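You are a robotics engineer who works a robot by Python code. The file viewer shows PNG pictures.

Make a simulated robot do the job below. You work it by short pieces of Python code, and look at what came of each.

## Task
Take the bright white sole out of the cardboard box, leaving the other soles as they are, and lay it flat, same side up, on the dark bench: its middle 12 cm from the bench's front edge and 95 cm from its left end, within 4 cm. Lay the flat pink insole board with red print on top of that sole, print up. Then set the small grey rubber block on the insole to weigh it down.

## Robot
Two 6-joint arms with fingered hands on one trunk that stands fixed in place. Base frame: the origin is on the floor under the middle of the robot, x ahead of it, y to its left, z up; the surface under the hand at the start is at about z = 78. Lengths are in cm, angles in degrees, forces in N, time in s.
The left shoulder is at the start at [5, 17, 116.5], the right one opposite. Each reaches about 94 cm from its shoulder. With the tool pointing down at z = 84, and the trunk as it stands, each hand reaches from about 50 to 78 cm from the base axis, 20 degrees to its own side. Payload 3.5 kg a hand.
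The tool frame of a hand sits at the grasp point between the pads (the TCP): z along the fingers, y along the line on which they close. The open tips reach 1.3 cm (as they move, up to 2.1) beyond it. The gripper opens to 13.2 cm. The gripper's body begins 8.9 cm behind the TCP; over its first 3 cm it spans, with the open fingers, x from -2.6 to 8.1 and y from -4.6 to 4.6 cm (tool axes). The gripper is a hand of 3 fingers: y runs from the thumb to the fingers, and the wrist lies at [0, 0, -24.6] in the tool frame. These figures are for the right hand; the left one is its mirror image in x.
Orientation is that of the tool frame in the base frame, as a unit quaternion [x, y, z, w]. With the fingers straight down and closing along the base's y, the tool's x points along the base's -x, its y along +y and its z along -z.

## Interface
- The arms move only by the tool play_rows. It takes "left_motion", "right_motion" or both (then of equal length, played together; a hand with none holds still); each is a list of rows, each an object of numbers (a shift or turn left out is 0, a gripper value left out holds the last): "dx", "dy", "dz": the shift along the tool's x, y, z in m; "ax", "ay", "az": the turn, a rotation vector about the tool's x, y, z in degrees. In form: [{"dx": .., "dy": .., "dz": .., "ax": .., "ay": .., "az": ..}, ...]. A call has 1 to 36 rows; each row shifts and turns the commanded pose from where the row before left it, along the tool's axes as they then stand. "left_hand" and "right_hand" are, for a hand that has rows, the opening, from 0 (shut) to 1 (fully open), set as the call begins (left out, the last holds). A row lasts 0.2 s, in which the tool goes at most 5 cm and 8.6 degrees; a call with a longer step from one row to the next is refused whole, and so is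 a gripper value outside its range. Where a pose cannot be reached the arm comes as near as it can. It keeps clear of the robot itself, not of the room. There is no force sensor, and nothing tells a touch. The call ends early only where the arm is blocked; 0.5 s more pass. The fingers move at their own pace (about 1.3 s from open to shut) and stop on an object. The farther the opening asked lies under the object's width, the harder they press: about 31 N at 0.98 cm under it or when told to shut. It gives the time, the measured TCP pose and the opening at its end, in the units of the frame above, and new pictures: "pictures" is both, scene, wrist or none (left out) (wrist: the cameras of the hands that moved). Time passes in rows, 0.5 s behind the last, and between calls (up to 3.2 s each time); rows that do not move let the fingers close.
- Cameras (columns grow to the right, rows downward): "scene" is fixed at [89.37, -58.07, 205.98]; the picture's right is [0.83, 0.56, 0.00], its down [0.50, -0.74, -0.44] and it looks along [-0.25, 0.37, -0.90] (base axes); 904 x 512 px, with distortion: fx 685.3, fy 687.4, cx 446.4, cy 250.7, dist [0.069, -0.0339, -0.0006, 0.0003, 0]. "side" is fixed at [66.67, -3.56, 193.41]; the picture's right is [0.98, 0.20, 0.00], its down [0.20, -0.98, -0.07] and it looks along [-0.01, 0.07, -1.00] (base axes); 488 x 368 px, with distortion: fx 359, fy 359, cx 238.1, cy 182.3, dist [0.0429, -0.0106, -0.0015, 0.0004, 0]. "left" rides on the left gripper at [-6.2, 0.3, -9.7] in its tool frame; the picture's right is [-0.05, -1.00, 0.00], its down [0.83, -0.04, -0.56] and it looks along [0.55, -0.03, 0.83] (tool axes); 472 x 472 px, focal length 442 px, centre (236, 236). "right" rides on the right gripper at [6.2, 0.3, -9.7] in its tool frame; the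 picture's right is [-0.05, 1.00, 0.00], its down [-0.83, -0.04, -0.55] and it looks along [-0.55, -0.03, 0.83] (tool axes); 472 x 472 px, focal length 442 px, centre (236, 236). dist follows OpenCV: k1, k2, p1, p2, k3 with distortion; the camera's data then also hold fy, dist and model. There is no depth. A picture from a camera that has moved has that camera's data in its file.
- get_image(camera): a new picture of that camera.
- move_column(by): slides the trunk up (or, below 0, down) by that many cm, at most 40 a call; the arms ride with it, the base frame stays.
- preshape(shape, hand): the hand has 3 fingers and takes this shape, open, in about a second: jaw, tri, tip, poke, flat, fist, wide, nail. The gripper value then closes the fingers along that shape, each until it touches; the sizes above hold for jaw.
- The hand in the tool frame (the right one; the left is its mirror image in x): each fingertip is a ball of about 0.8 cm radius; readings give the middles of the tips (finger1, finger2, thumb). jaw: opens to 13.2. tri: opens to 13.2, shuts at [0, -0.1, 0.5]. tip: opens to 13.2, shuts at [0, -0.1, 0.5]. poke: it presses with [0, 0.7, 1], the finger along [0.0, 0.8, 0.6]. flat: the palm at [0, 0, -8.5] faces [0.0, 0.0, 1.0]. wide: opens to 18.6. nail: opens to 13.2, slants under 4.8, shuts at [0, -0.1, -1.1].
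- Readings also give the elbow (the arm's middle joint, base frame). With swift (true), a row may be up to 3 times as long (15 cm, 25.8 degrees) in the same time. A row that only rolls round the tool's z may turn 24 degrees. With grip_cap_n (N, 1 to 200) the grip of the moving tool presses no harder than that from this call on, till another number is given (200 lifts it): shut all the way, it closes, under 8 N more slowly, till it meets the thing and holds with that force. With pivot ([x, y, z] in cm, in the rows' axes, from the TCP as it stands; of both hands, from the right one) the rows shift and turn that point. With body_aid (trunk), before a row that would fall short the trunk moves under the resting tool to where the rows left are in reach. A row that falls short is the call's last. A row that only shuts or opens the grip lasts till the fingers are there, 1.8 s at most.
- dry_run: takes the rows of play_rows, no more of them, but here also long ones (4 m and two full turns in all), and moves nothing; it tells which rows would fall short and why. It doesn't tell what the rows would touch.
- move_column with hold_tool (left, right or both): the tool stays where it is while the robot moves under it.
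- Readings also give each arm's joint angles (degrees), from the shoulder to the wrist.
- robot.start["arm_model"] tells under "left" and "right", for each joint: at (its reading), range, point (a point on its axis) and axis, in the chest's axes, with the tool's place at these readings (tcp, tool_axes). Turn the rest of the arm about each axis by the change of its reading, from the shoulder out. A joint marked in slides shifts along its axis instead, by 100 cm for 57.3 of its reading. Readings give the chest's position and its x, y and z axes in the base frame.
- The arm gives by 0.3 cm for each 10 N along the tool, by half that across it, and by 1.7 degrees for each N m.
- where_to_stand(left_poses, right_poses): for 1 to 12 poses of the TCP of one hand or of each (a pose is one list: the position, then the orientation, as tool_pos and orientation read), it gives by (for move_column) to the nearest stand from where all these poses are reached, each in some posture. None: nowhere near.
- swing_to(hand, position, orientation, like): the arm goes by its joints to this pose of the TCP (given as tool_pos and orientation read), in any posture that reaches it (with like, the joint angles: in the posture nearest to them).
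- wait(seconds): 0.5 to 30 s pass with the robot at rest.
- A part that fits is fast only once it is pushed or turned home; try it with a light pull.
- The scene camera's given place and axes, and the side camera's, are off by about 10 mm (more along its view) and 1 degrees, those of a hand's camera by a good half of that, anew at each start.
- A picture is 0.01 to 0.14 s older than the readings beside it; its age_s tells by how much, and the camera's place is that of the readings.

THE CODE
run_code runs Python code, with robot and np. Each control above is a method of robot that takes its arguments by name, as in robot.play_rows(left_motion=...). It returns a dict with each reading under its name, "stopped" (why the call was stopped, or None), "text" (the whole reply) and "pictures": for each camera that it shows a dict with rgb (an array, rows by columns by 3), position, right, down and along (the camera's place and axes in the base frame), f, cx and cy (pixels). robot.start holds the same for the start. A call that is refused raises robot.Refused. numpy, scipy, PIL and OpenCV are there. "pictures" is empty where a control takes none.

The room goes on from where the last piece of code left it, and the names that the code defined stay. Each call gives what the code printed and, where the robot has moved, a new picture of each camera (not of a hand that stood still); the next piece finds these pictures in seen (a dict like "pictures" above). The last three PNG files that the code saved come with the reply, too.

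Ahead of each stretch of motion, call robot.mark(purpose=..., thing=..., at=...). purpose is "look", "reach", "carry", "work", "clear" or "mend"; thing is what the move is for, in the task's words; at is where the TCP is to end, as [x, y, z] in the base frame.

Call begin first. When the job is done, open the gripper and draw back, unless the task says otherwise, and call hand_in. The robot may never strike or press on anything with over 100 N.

Request:
begin()

```text
The code runs in /workdir/runs/start0.
clock: 0.0
left_tool_pos: [62.69, 17.24, 109.1]
left_orientation: [-0.001, 1.0, 0.001, 0.001]
left_opening: 13.18
left_shape: jaw
left_fingertips: [[-1.27, 7.41, 0.59], [1.23, 7.35, 0.5], [-0.04, -7.54, 0.41]]
left_joint angles: [0.6, 106.5, 0.0, 10.5, 0.0, -106.5, 89.4]
left_elbow: [53.24, 17.38, 130.67]
right_tool_pos: [52.31, -24.25, 113.8]
right_orientation: [0.0, 1.0, 0.001, 0.0]
right_opening: 13.19
right_shape: jaw
right_fingertips: [[1.19, 7.44, 0.51], [-1.22, 7.36, 0.55], [-0.03, -7.53, 0.33]]
right_joint angles: [8.2, 114.7, 0.0, 6.1, -0.1, -114.7, -98.3]
right_elbow: [43.48, -22.29, 134.26]
trunk travel left (down, up): [-65.0, 6.0]
chest position: [-0.18, -0.33, 116.39]
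chest axes: [[1.0, -0.0002, 0.0012], [0.0002, 1.0, 0.0024], [-0.0012, -0.0024, 1.0]]
at 0 s; pictures: scene, right, left, side
```

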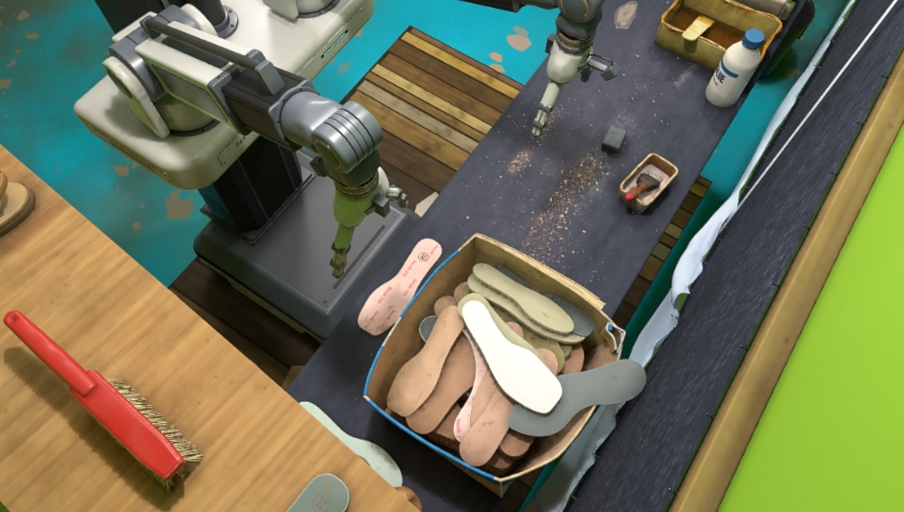

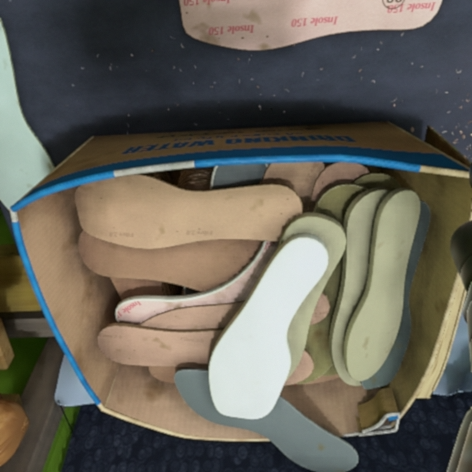

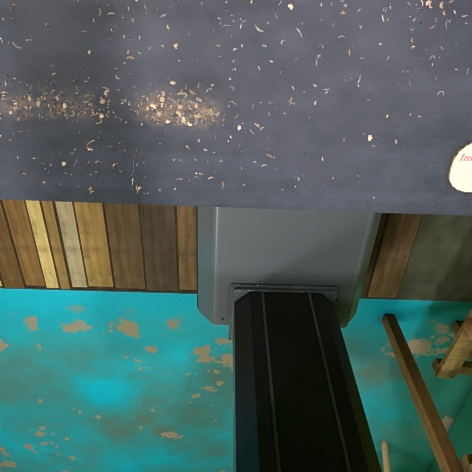

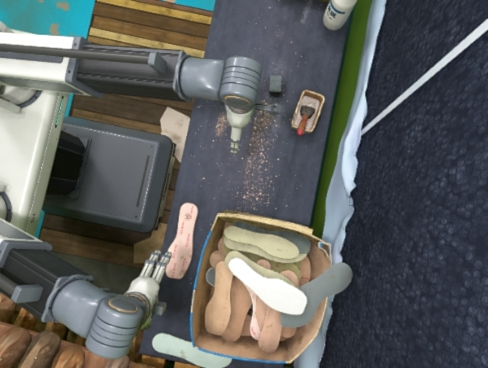

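```python
import numpy as np, cv2
from PIL import Image
S=robot.start
print({k:(v if k not in('pictures','text') else None) for k,v in S.items()})
for c,p in S['pictures'].items():
    print(c,{k:v for k,v in p.items() if k!='rgb'})
    Image.fromarray(p['rgb']).save(f'{c}0.png')
import os; print(os.getcwd())
def up(rgb,box,s,name):
    x0,y0,x1,y1=box
    im=cv2.resize(rgb[y0:y1,x0:x1],None,fx=s,fy=s,interpolation=cv2.INTER_CUBIC)
    Image.fromarray(im).save(name)
P0=S['pictures']
up(P0['scene']['rgb'],(0,0,904,512),2,'a.png')
up(P0['side']['rgb'],(0,0,488,368),3,'b.png')
up(P0['right']['rgb'],(0,0,472,472),2.5,'c.png')
```

```text
{'stopped': None, 'text': None, 'clock': 0.0, 'left_tool_pos': [62.69, 17.24, 109.1], 'left_orientation': [-0.001, 1.0, 0.001, 0.001], 'left_opening': 13.18, 'left_shape': 'jaw', 'left_fingertips': [[-1.27, 7.41, 0.59], [1.23, 7.35, 0.5], [-0.04, -7.54, 0.41]], 'left_joint angles': [0.6, 106.5, 0.0, 10.5, 0.0, -106.5, 89.4], 'left_elbow': [53.24, 17.38, 130.67], 'right_tool_pos': [52.31, -24.25, 113.8], 'right_orientation': [0.0, 1.0, 0.001, 0.0], 'right_opening': 13.19, 'right_shape': 'jaw', 'right_fingertips': [[1.19, 7.44, 0.51], [-1.22, 7.36, 0.55], [-0.03, -7.53, 0.33]], 'right_joint angles': [8.2, 114.7, 0.0, 6.1, -0.1, -114.7, -98.3], 'right_elbow': [43.48, -22.29, 134.26], 'trunk travel left (down, up)': [-65.0, 6.0], 'chest position': [-0.18, -0.33, 116.39], 'chest axes': [[1.0, -0.0002, 0.0012], [0.0002, 1.0, 0.0024], [-0.0012, -0.0024, 1.0]], 'pictures': None, 'arm_model': {'left': {'at': [0.56, 106.47, 0.0, 10.46, 0.02, -106.47, 89.44], 'range': [[-107.0, 107.0], [38.0, 138.0], [0.0, 0.0], [0.0, 16.0], [-164.0, 164.0], [-115.0, 115.0], [-172.0, 172.0]], 'point': [[5.13, 17.25, -13.02], [5.15, 17.28, -0.02], [33.92, 17.58, 8.45],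 [53.36, 17.78, 14.17], [53.36, 17.78, 14.17], [62.95, 17.88, 16.99], [62.94, 17.87, 10.49]], 'axis': [[0.0012, 0.0024, 1.0], [0.0097, -0.9999, 0.0024], [0.0, 0.0, 0.0], [0.9593, 0.01, 0.2823], [-0.9593, -0.01, -0.2823], [0.0096, -0.9999, 0.0027], [0.0012, 0.0027, 1.0]], 'slides': [False, False, False, True, False, False, False], 'tcp': [62.92, 17.82, -7.64], 'tool_axes': [[-1.0, 0.0001, 0.0012], [0.0001, 1.0, -0.0027], [-0.0012, -0.0027, -1.0]]}, 'right': {'at': [8.23, 114.69, 0.0, 6.14, -0.09, -114.68, -98.25], 'range': [[-107.0, 107.0], [38.0, 138.0], [0.0, 0.0], [0.0, 16.0], [-164.0, 164.0], [-115.0, 115.0], [-172.0, 172.0]], 'point': [[5.13, -16.75, -12.94], [5.15, -16.72, 0.06], [32.14, -20.59, 12.57], [43.57, -22.23, 17.87], [43.57, -22.23, 17.87], [52.57, -23.52, 22.04], [52.56, -23.54, 15.54]], 'axis': [[-0.0012, -0.0024, -1.0], [-0.1431, -0.9897, 0.0026], [0.0, 0.0, 0.0], [0.8998, -0.129, 0.4169], [0.8998, -0.129, 0.4169], [-0.1437, -0.9896, 0.0039], [-0.0013, -0.0038, -1.0]], 'slides': [False, False, False, True, False, False, False], 'tcp': [52.54, -23.61, -2.6], 'tool_axes': [[-1.0, 0.0002, 0.0013], [0.0002, 1.0, -0.0038], [-0.0013, -0.0038, -1.0]]}}}
scene {'position': array([ 89.37, -58.07, 205.98]), 'right': array([0.8301, 0.5576, 0.    ]), 'down': array([ 0.5001, -0.7446, -0.4421]), 'along': array([-0.2465,  0.367 , -0.897 ]), 'f': 685.3, 'cx': 446.4, 'cy': 250.7, 'fy': 687.4, 'dist': array([ 0.069 , -0.0339, -0.0006,  0.0003,  0.    ]), 'model': 'radial', 'age_s': 0.072}
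right {'position': array([ 46.02, -23.86, 123.55]), 'right': array([0.0514, 0.9986, 0.0012]), 'down': array([ 0.8305, -0.0434,  0.5552]), 'along': array([ 0.5545, -0.0276, -0.8317]), 'f': 442.3, 'cx': 236.0, 'cy': 236.0, 'age_s': 0.09}
left {'position': array([ 68.89,  17.61, 118.73]), 'right': array([ 5.260e-02, -9.987e-01,  4.000e-04]), 'down': array([-0.8307, -0.0436,  0.5549]), 'along': array([-0.5542, -0.0295, -0.8319]), 'f': 442.3, 'cx': 236.0, 'cy': 236.0, 'age_s': 0.088}
side {'position': array([ 66.67,  -3.56, 193.41]), 'right': array([0.979 , 0.2037, 0.    ]), 'down': array([ 0.2032, -0.9765, -0.0722]), 'along': array([-0.0147,  0.0706, -0.9974]), 'f': 359.0, 'cx': 238.1, 'cy': 182.3, 'fy': 359.0, 'dist': array([ 0.0429, -0.0106, -0.0015,  0.0004,  0.    ]), 'model': 'radial', 'age_s': 0.074}
/workdir/runs/start0
at 0 s; pictures: a.png, b.png, c.png
```

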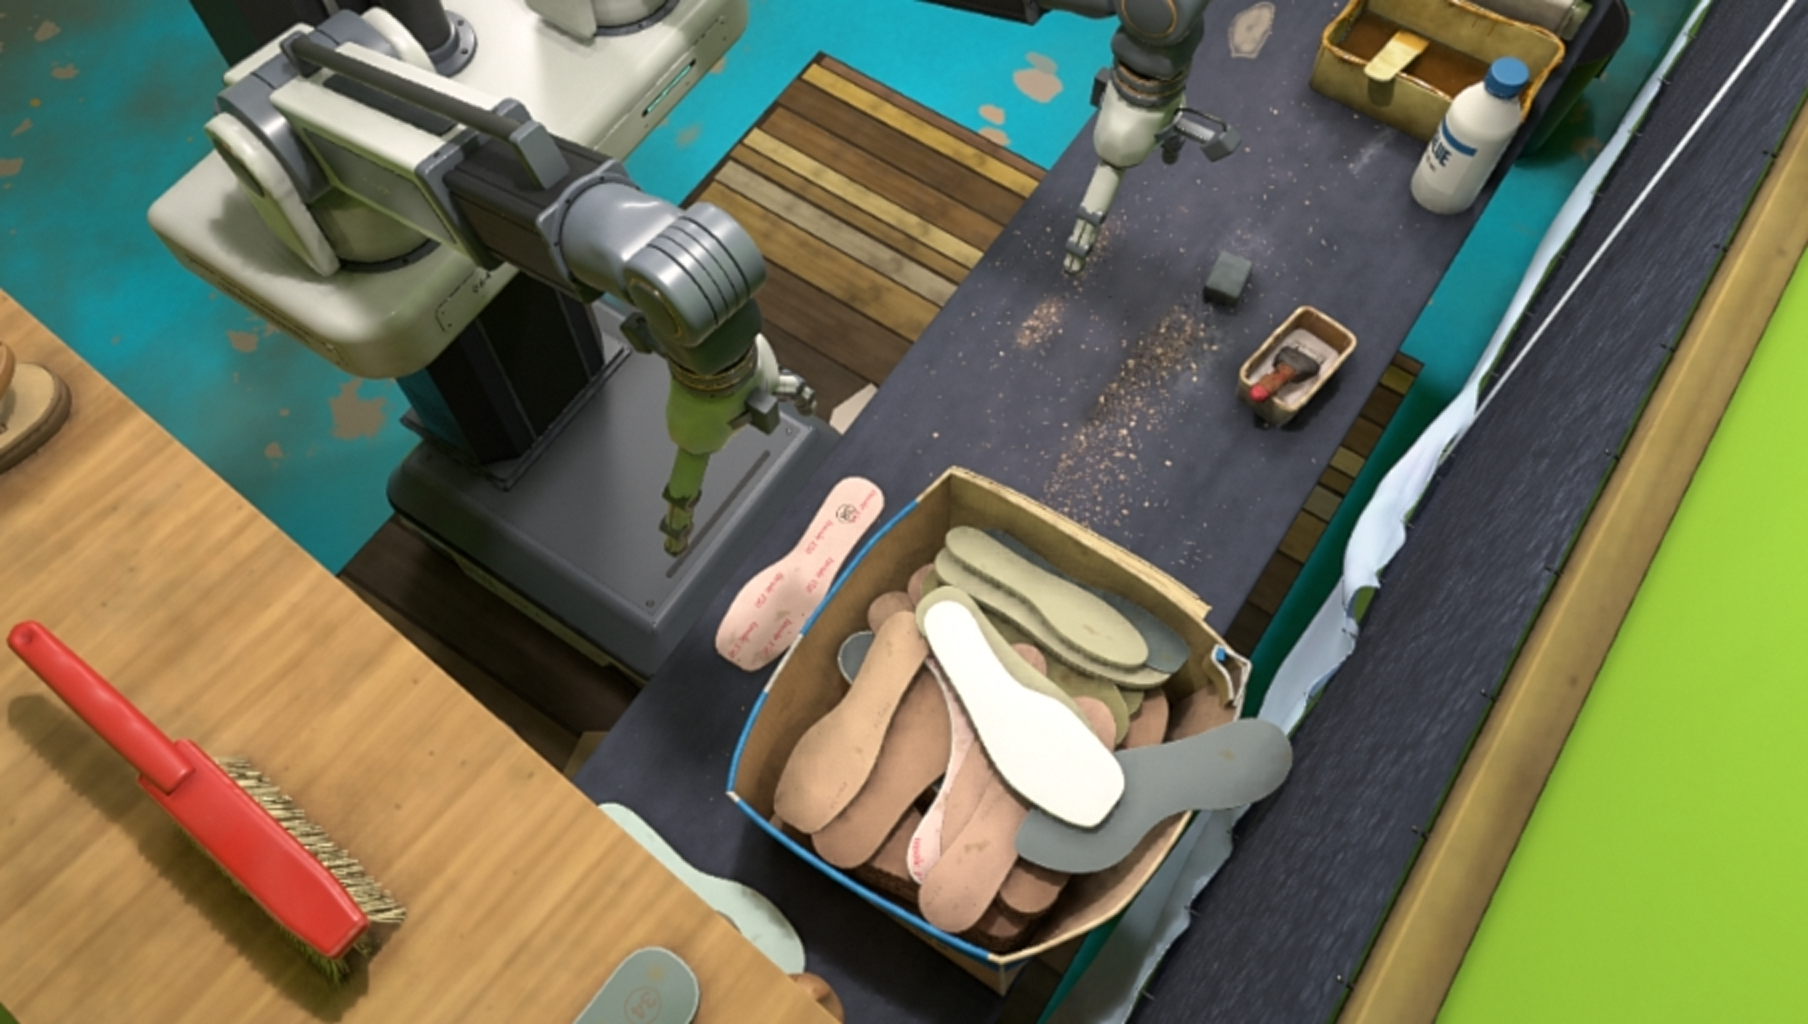

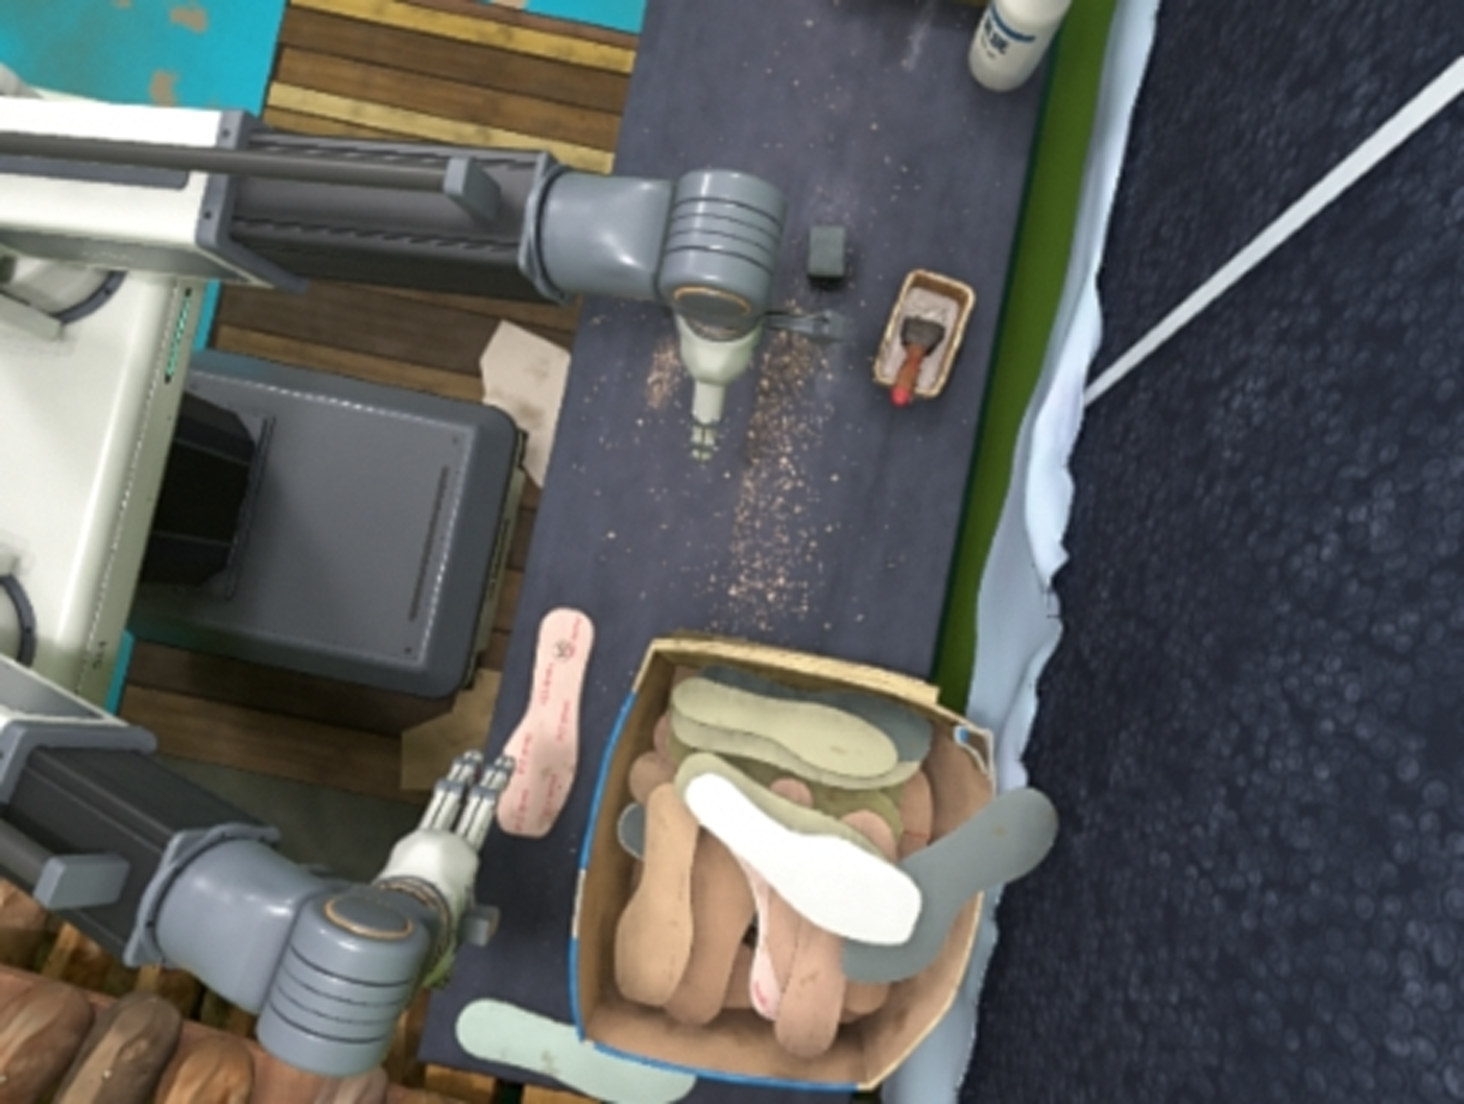

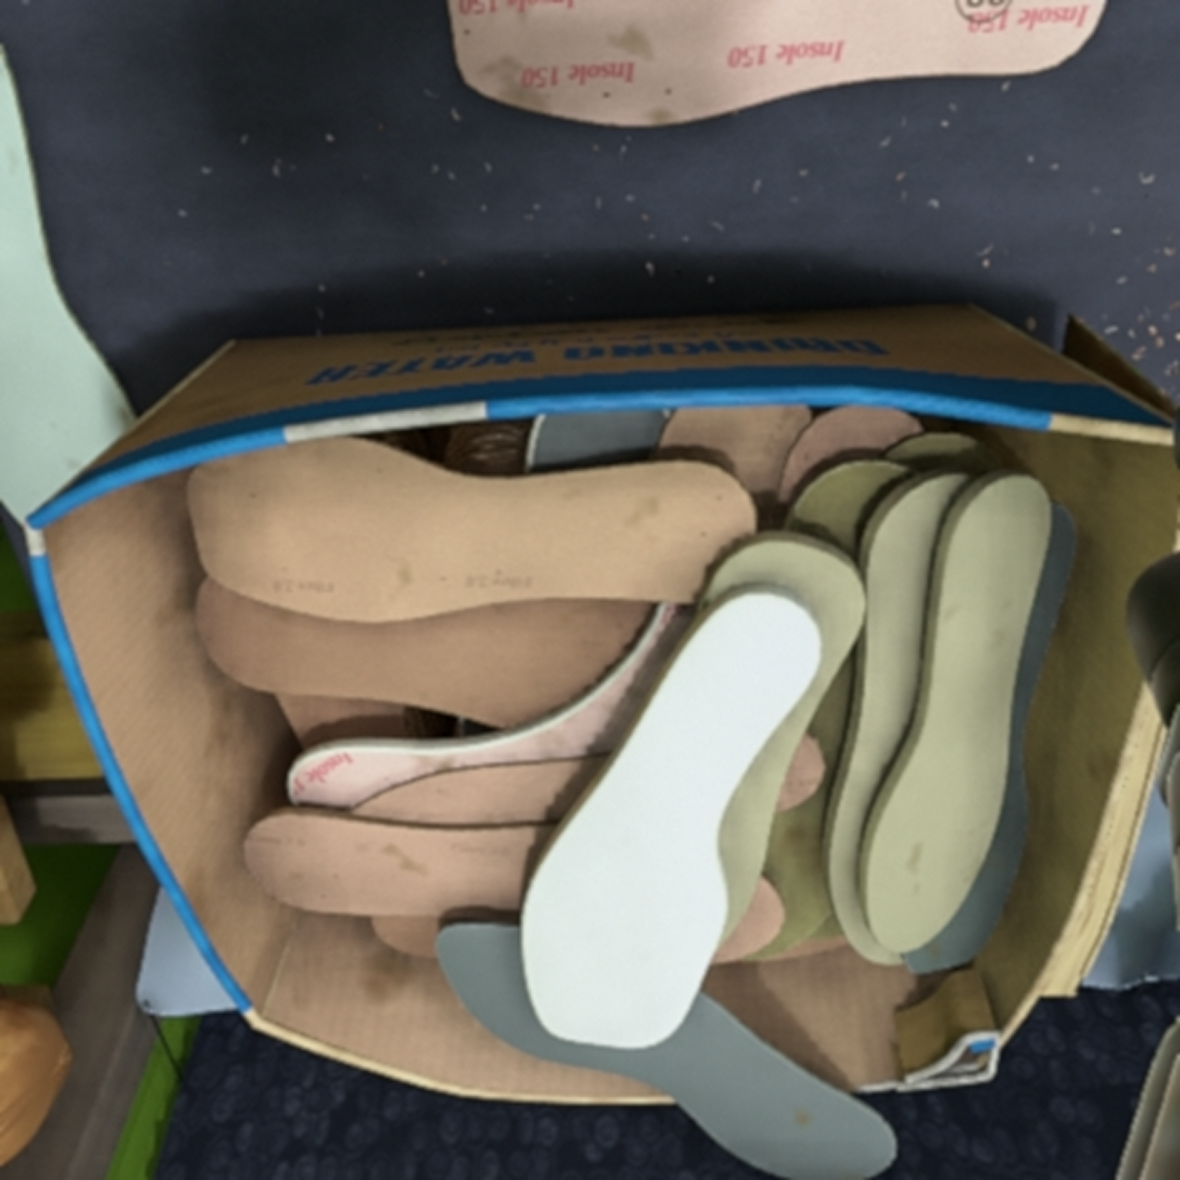

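```python
def cam(p):
    R=np.array([p['right'],p['down'],p['along']],float)
    K=np.array([[p['f'],0,p['cx']],[0,p.get('fy',p['f']),p['cy']],[0,0,1.]])
    d=np.array(p.get('dist',np.zeros(5)),float)
    return R,np.array(p['position'],float),K,d
def ray(p,uv):
    R,t,K,d=cam(p)
    n=cv2.undistortPoints(np.array(uv,float).reshape(-1,1,2),K,d).reshape(-1,2)
    v=np.c_[n,np.ones(len(n))]@R
    return t,v/np.linalg.norm(v,axis=1,keepdims=True)
def onz(p,uv,z):
    t,v=ray(p,uv)
    return (t+v*((z-t[2])/v[:,2])[:,None]).squeeze()
def proj(p,X):
    R,t,K,d=cam(p)
    X=np.array(X,float).reshape(-1,3)
    c=(X-t)@R.T
    uv,_=cv2.projectPoints(c.reshape(-1,1,3),np.zeros(3),np.zeros(3),K,d)
    return uv.reshape(-1,2).squeeze()
def tri(obs):
    A=np.zeros((3,3));b=np.zeros(3);L=[]
    for p,uv in obs:
        t,v=ray(p,uv);v=v[0];M=np.eye(3)-np.outer(v,v);A+=M;b+=M@t;L.append((t,M))
    X=np.linalg.solve(A,b)
    return X,[round(float(np.linalg.norm(M@(X-t))),2) for t,M in L]
def ortho(p,z,xr,yr,s,name=None,grid=10):
    # picture up = +x, picture left = +y
    xs=np.arange(xr[1],xr[0],-1/s);ys=np.arange(yr[1],yr[0],-1/s)
    Y,X=np.meshgrid(ys,xs)
    uv=proj(p,np.c_[X.ravel(),Y.ravel(),np.full(X.size,z)]).reshape(X.shape+(2,)).astype(np.float32)
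    im=cv2.remap(p['rgb'],uv[...,0],uv[...,1],cv2.INTER_CUBIC)
    im=np.ascontiguousarray(im)
    if grid:
        for x in np.arange(np.ceil(xr[0]/grid)*grid,xr[1],grid):
            r=int(round((xr[1]-x)*s));cv2.line(im,(0,r),(12,r),(255,255,0),1);cv2.putText(im,f'{x:g}',(14,r+4),0,0.4,(255,255,0),1)
            for y in np.arange(np.ceil(yr[0]/grid)*grid,yr[1],grid):
                c=int(round((yr[1]-y)*s));cv2.drawMarker(im,(c,r),(255,255,0),cv2.MARKER_CROSS,5,1)
        for y in np.arange(np.ceil(yr[0]/grid)*grid,yr[1],grid):
            c=int(round((yr[1]-y)*s));cv2.putText(im,f'{y:g}',(c-10,12),0,0.4,(255,255,0),1)
    if name: Image.fromarray(im).save(name)
    return im
ortho(P0['scene'],78,(25,110),(-75,125),8,'a.png')
ortho(P0['side'],78,(25,110),(-75,125),8,'b.png')
up(P0['scene']['rgb'],(560,0,904,200),5,'c.png')
```

```text
at 0 s; pictures: a.png, b.png, c.png
```

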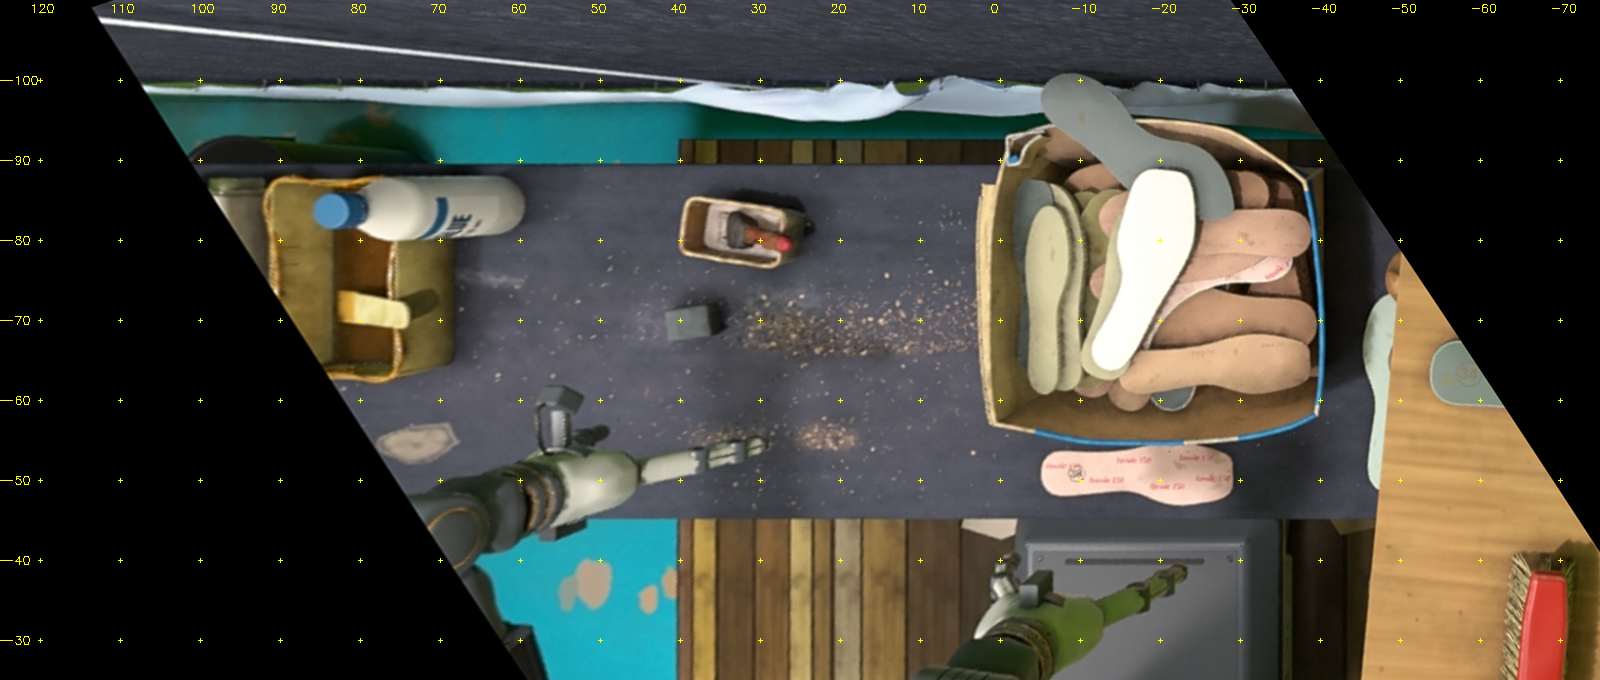

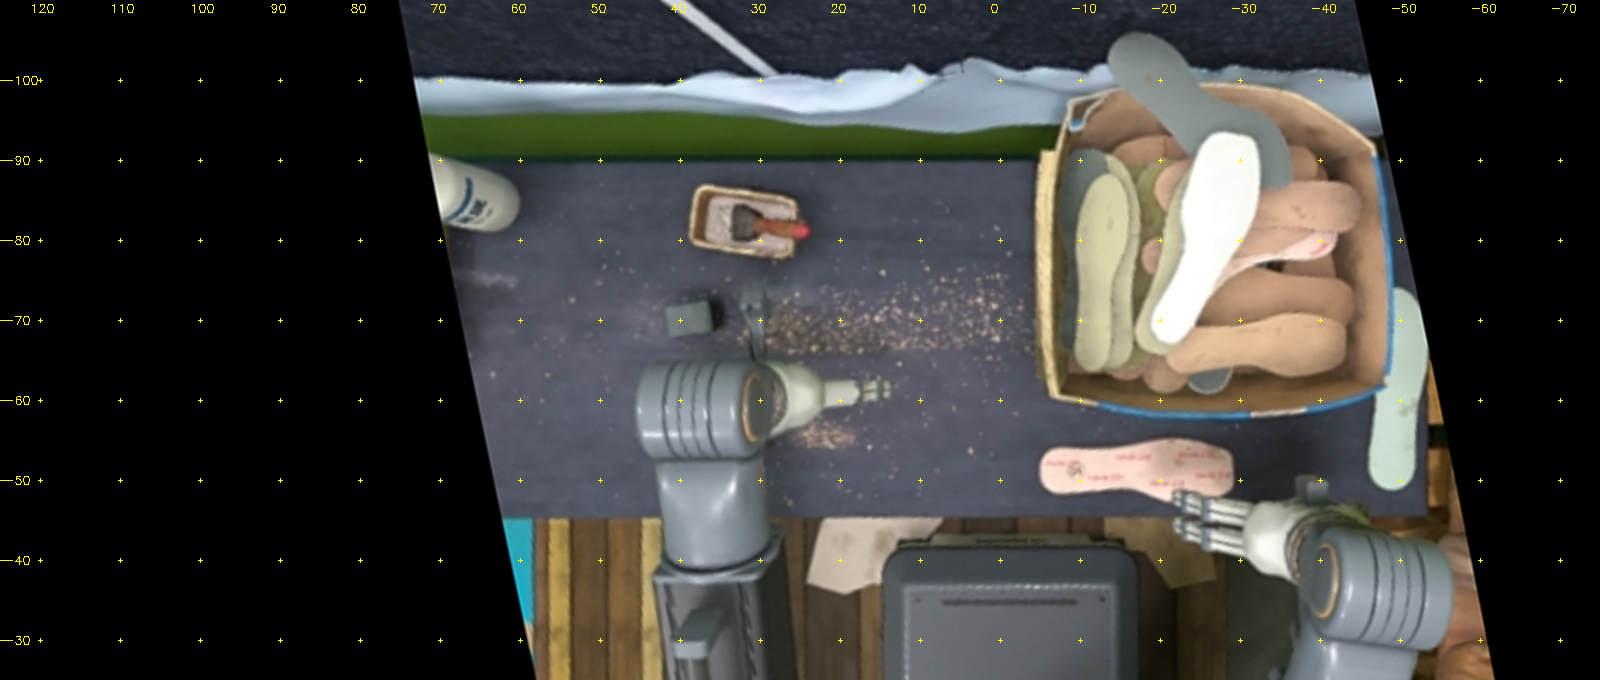

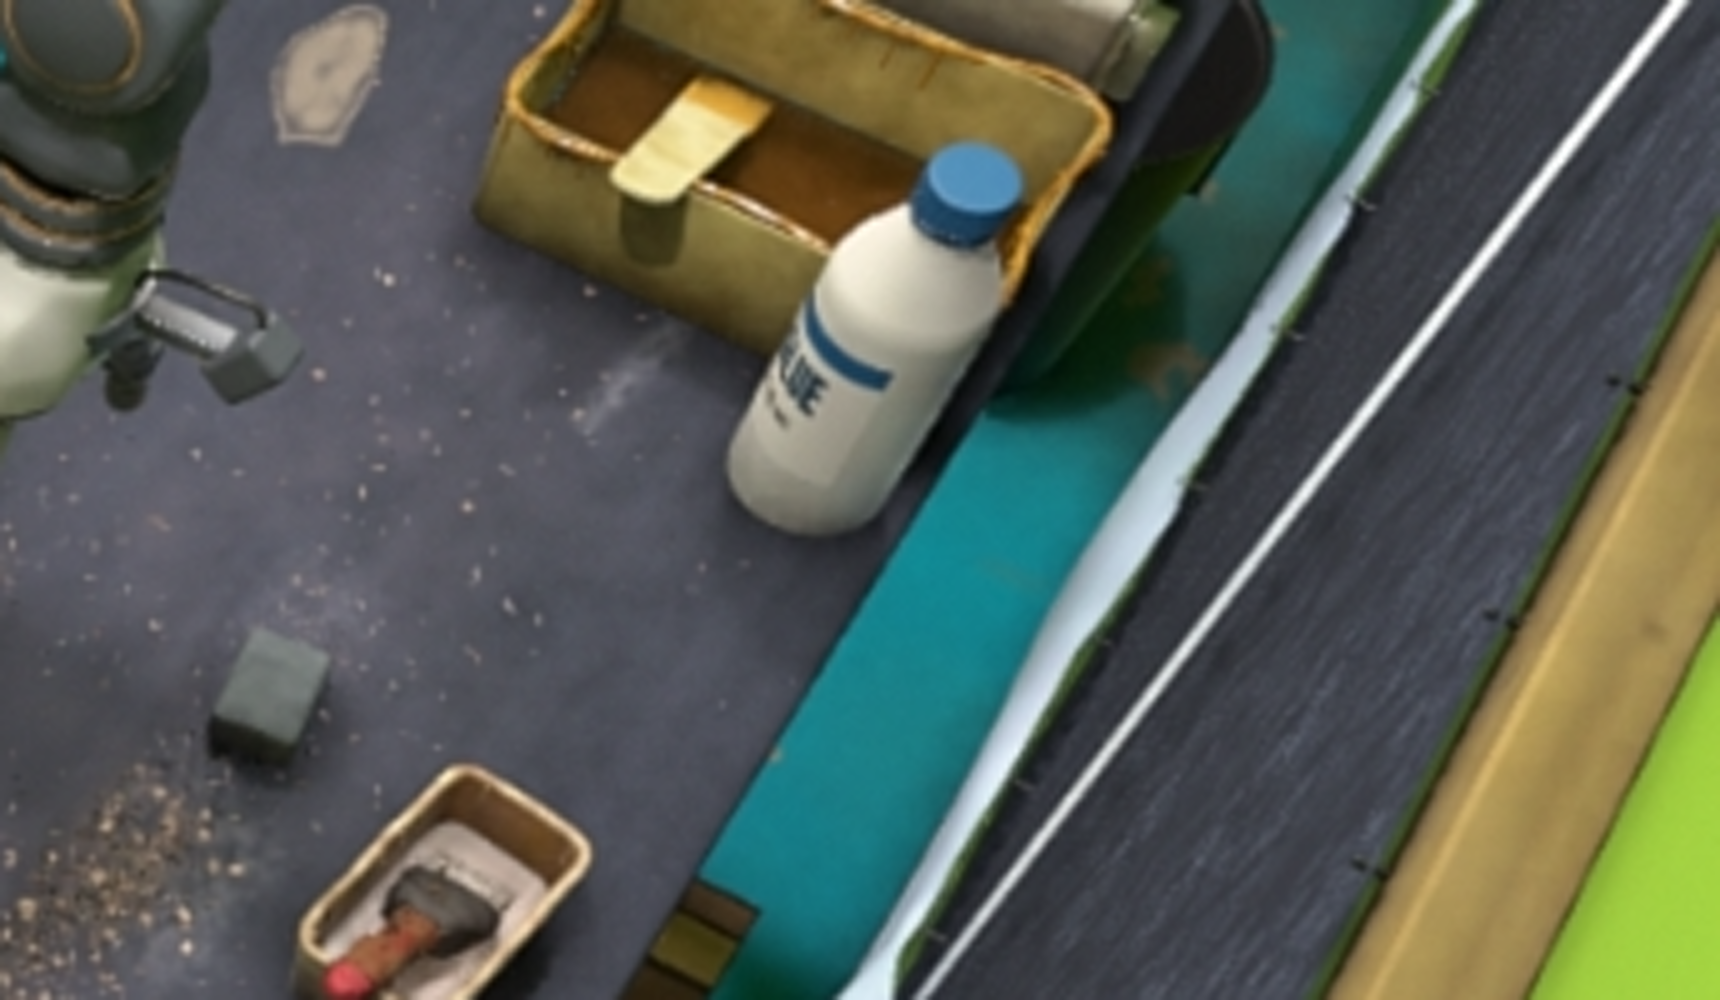

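```python
def avg(c,n=6):
    ps=[robot.get_image(camera=c) for i in range(n)]
    p=dict(ps[0]['pictures'][c])
    p['rgb']=np.mean([q['pictures'][c]['rgb'] for q in ps],0).round().astype(np.uint8)
    return p
A0={c:avg(c) for c in ['scene','side','right','left']}
up(A0['scene']['rgb'],(430,270,600,440),7,'a.png')
up(A0['right']['rgb'],(180,200,380,440),5,'b.png')
up(A0['side']['rgb'],(205,235,325,335),10,'c.png')
```

```text
at 0 s; pictures: a.png, b.png, c.png
```

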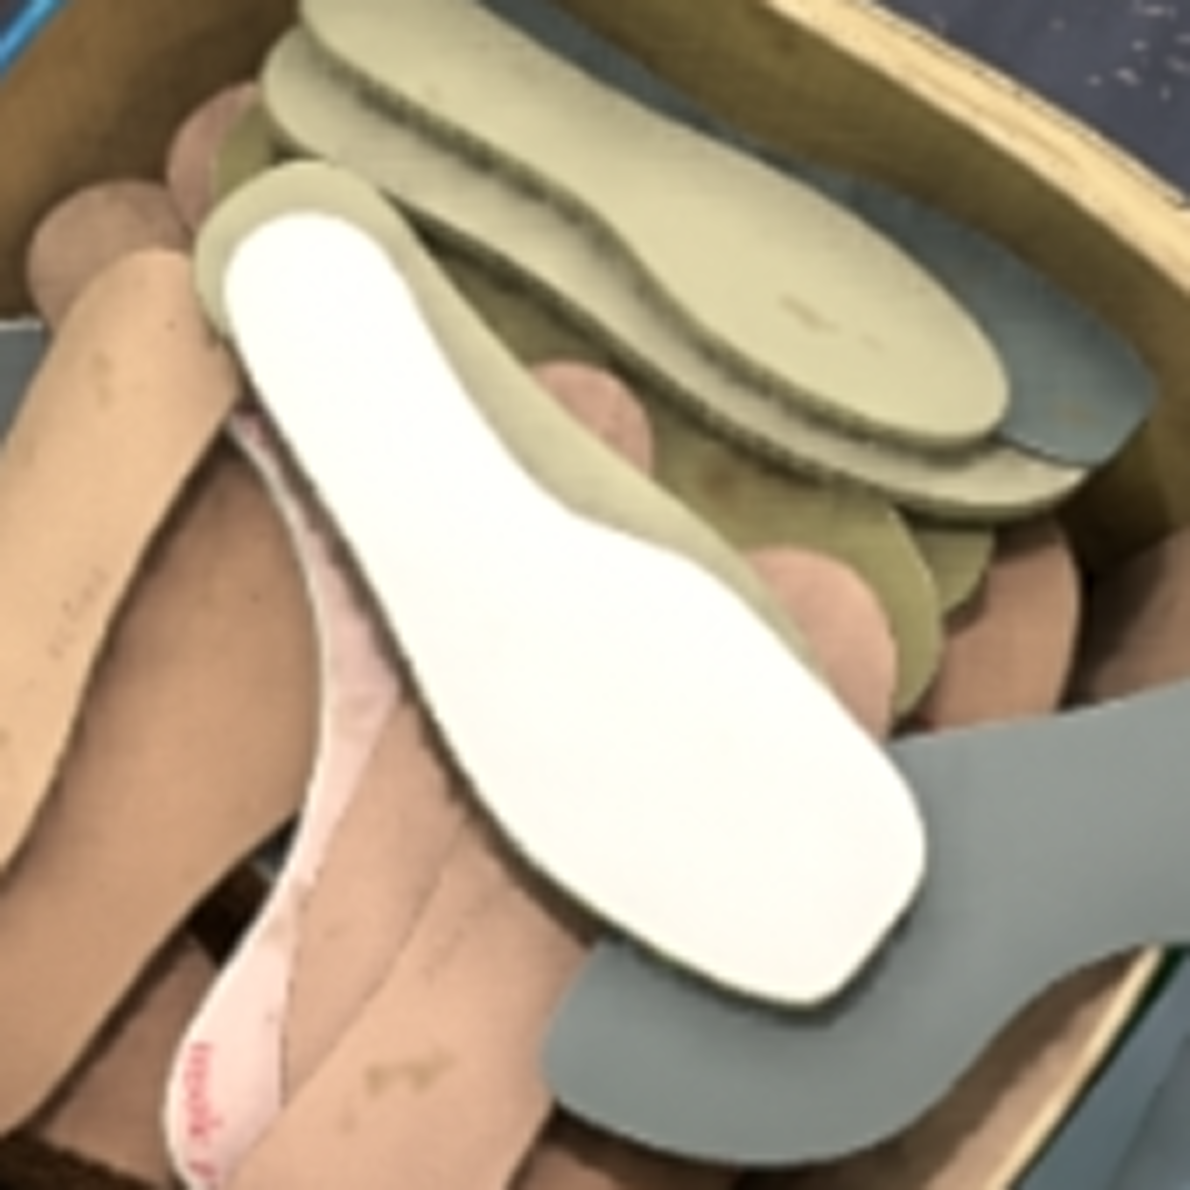

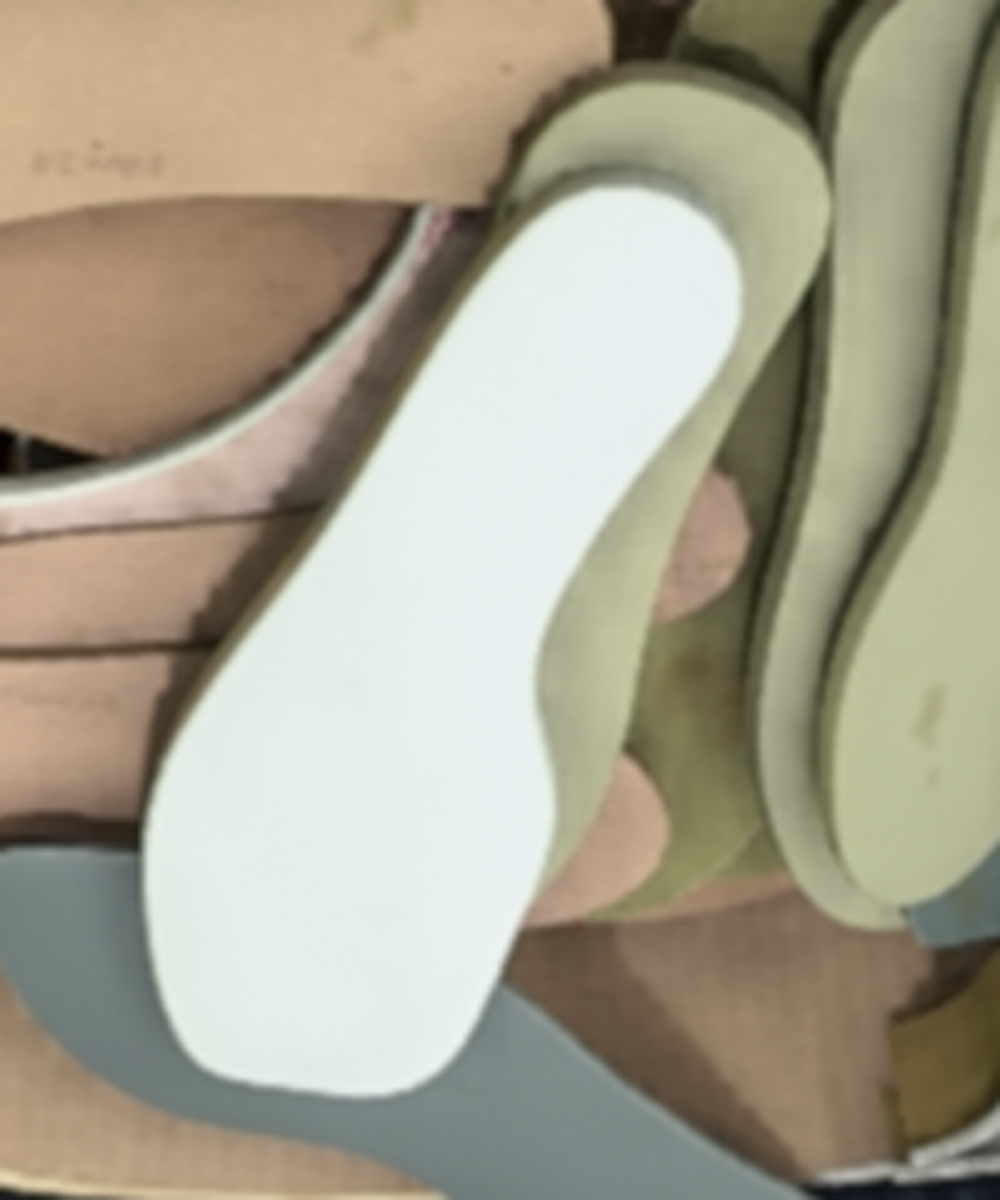

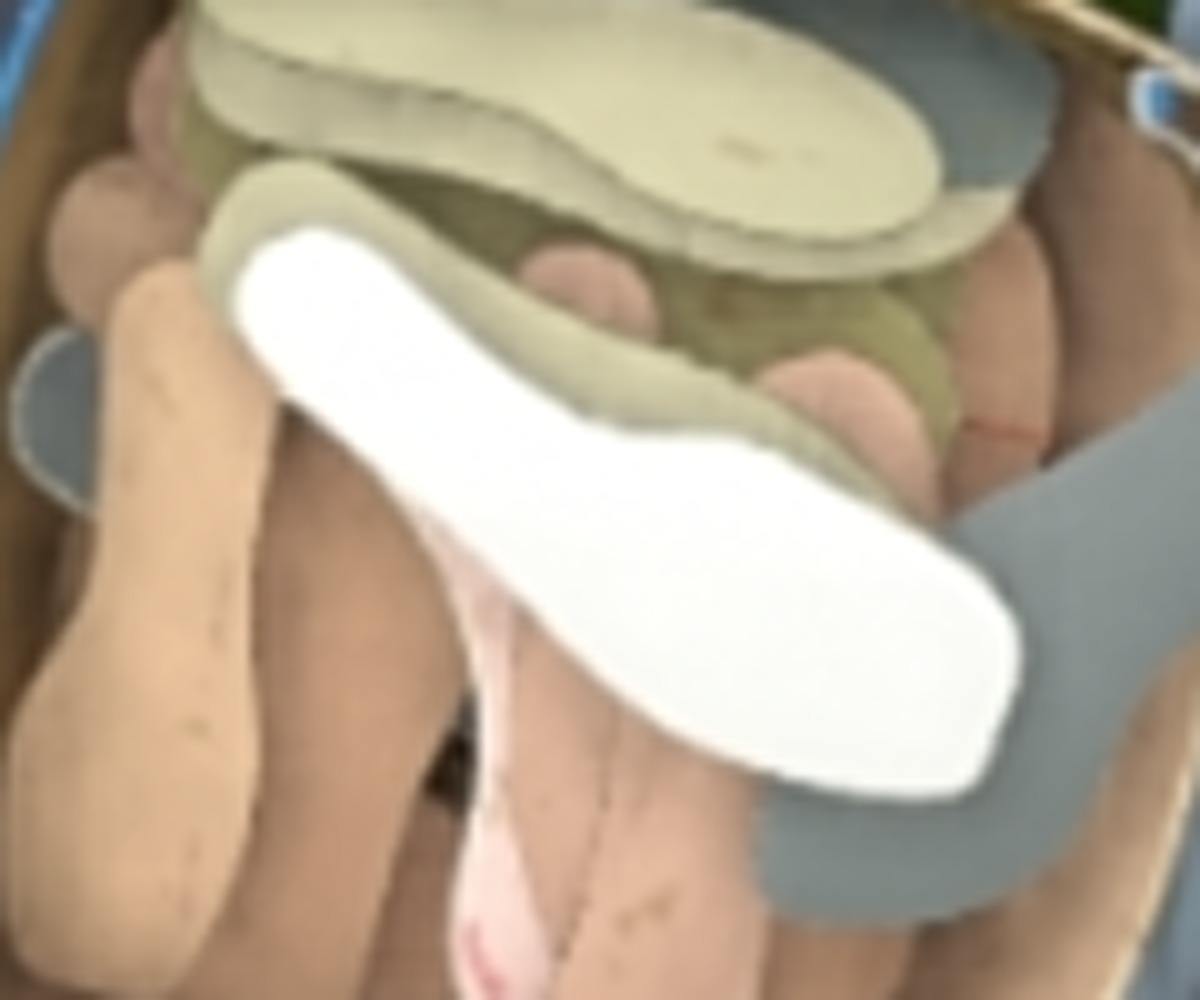

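```python
ims=[ortho(A0[c],78,(40,80),(-45,45),16,grid=5) for c in ['scene','side']]
Image.fromarray(np.vstack(ims)).save('a.png')
ims=[ortho(A0[c],78,(40,80),(-45,45),16,grid=5) for c in ['left','right']]
Image.fromarray(np.vstack(ims)).save('b.png')
```

```text
at 0 s; pictures: a.png, b.png
```

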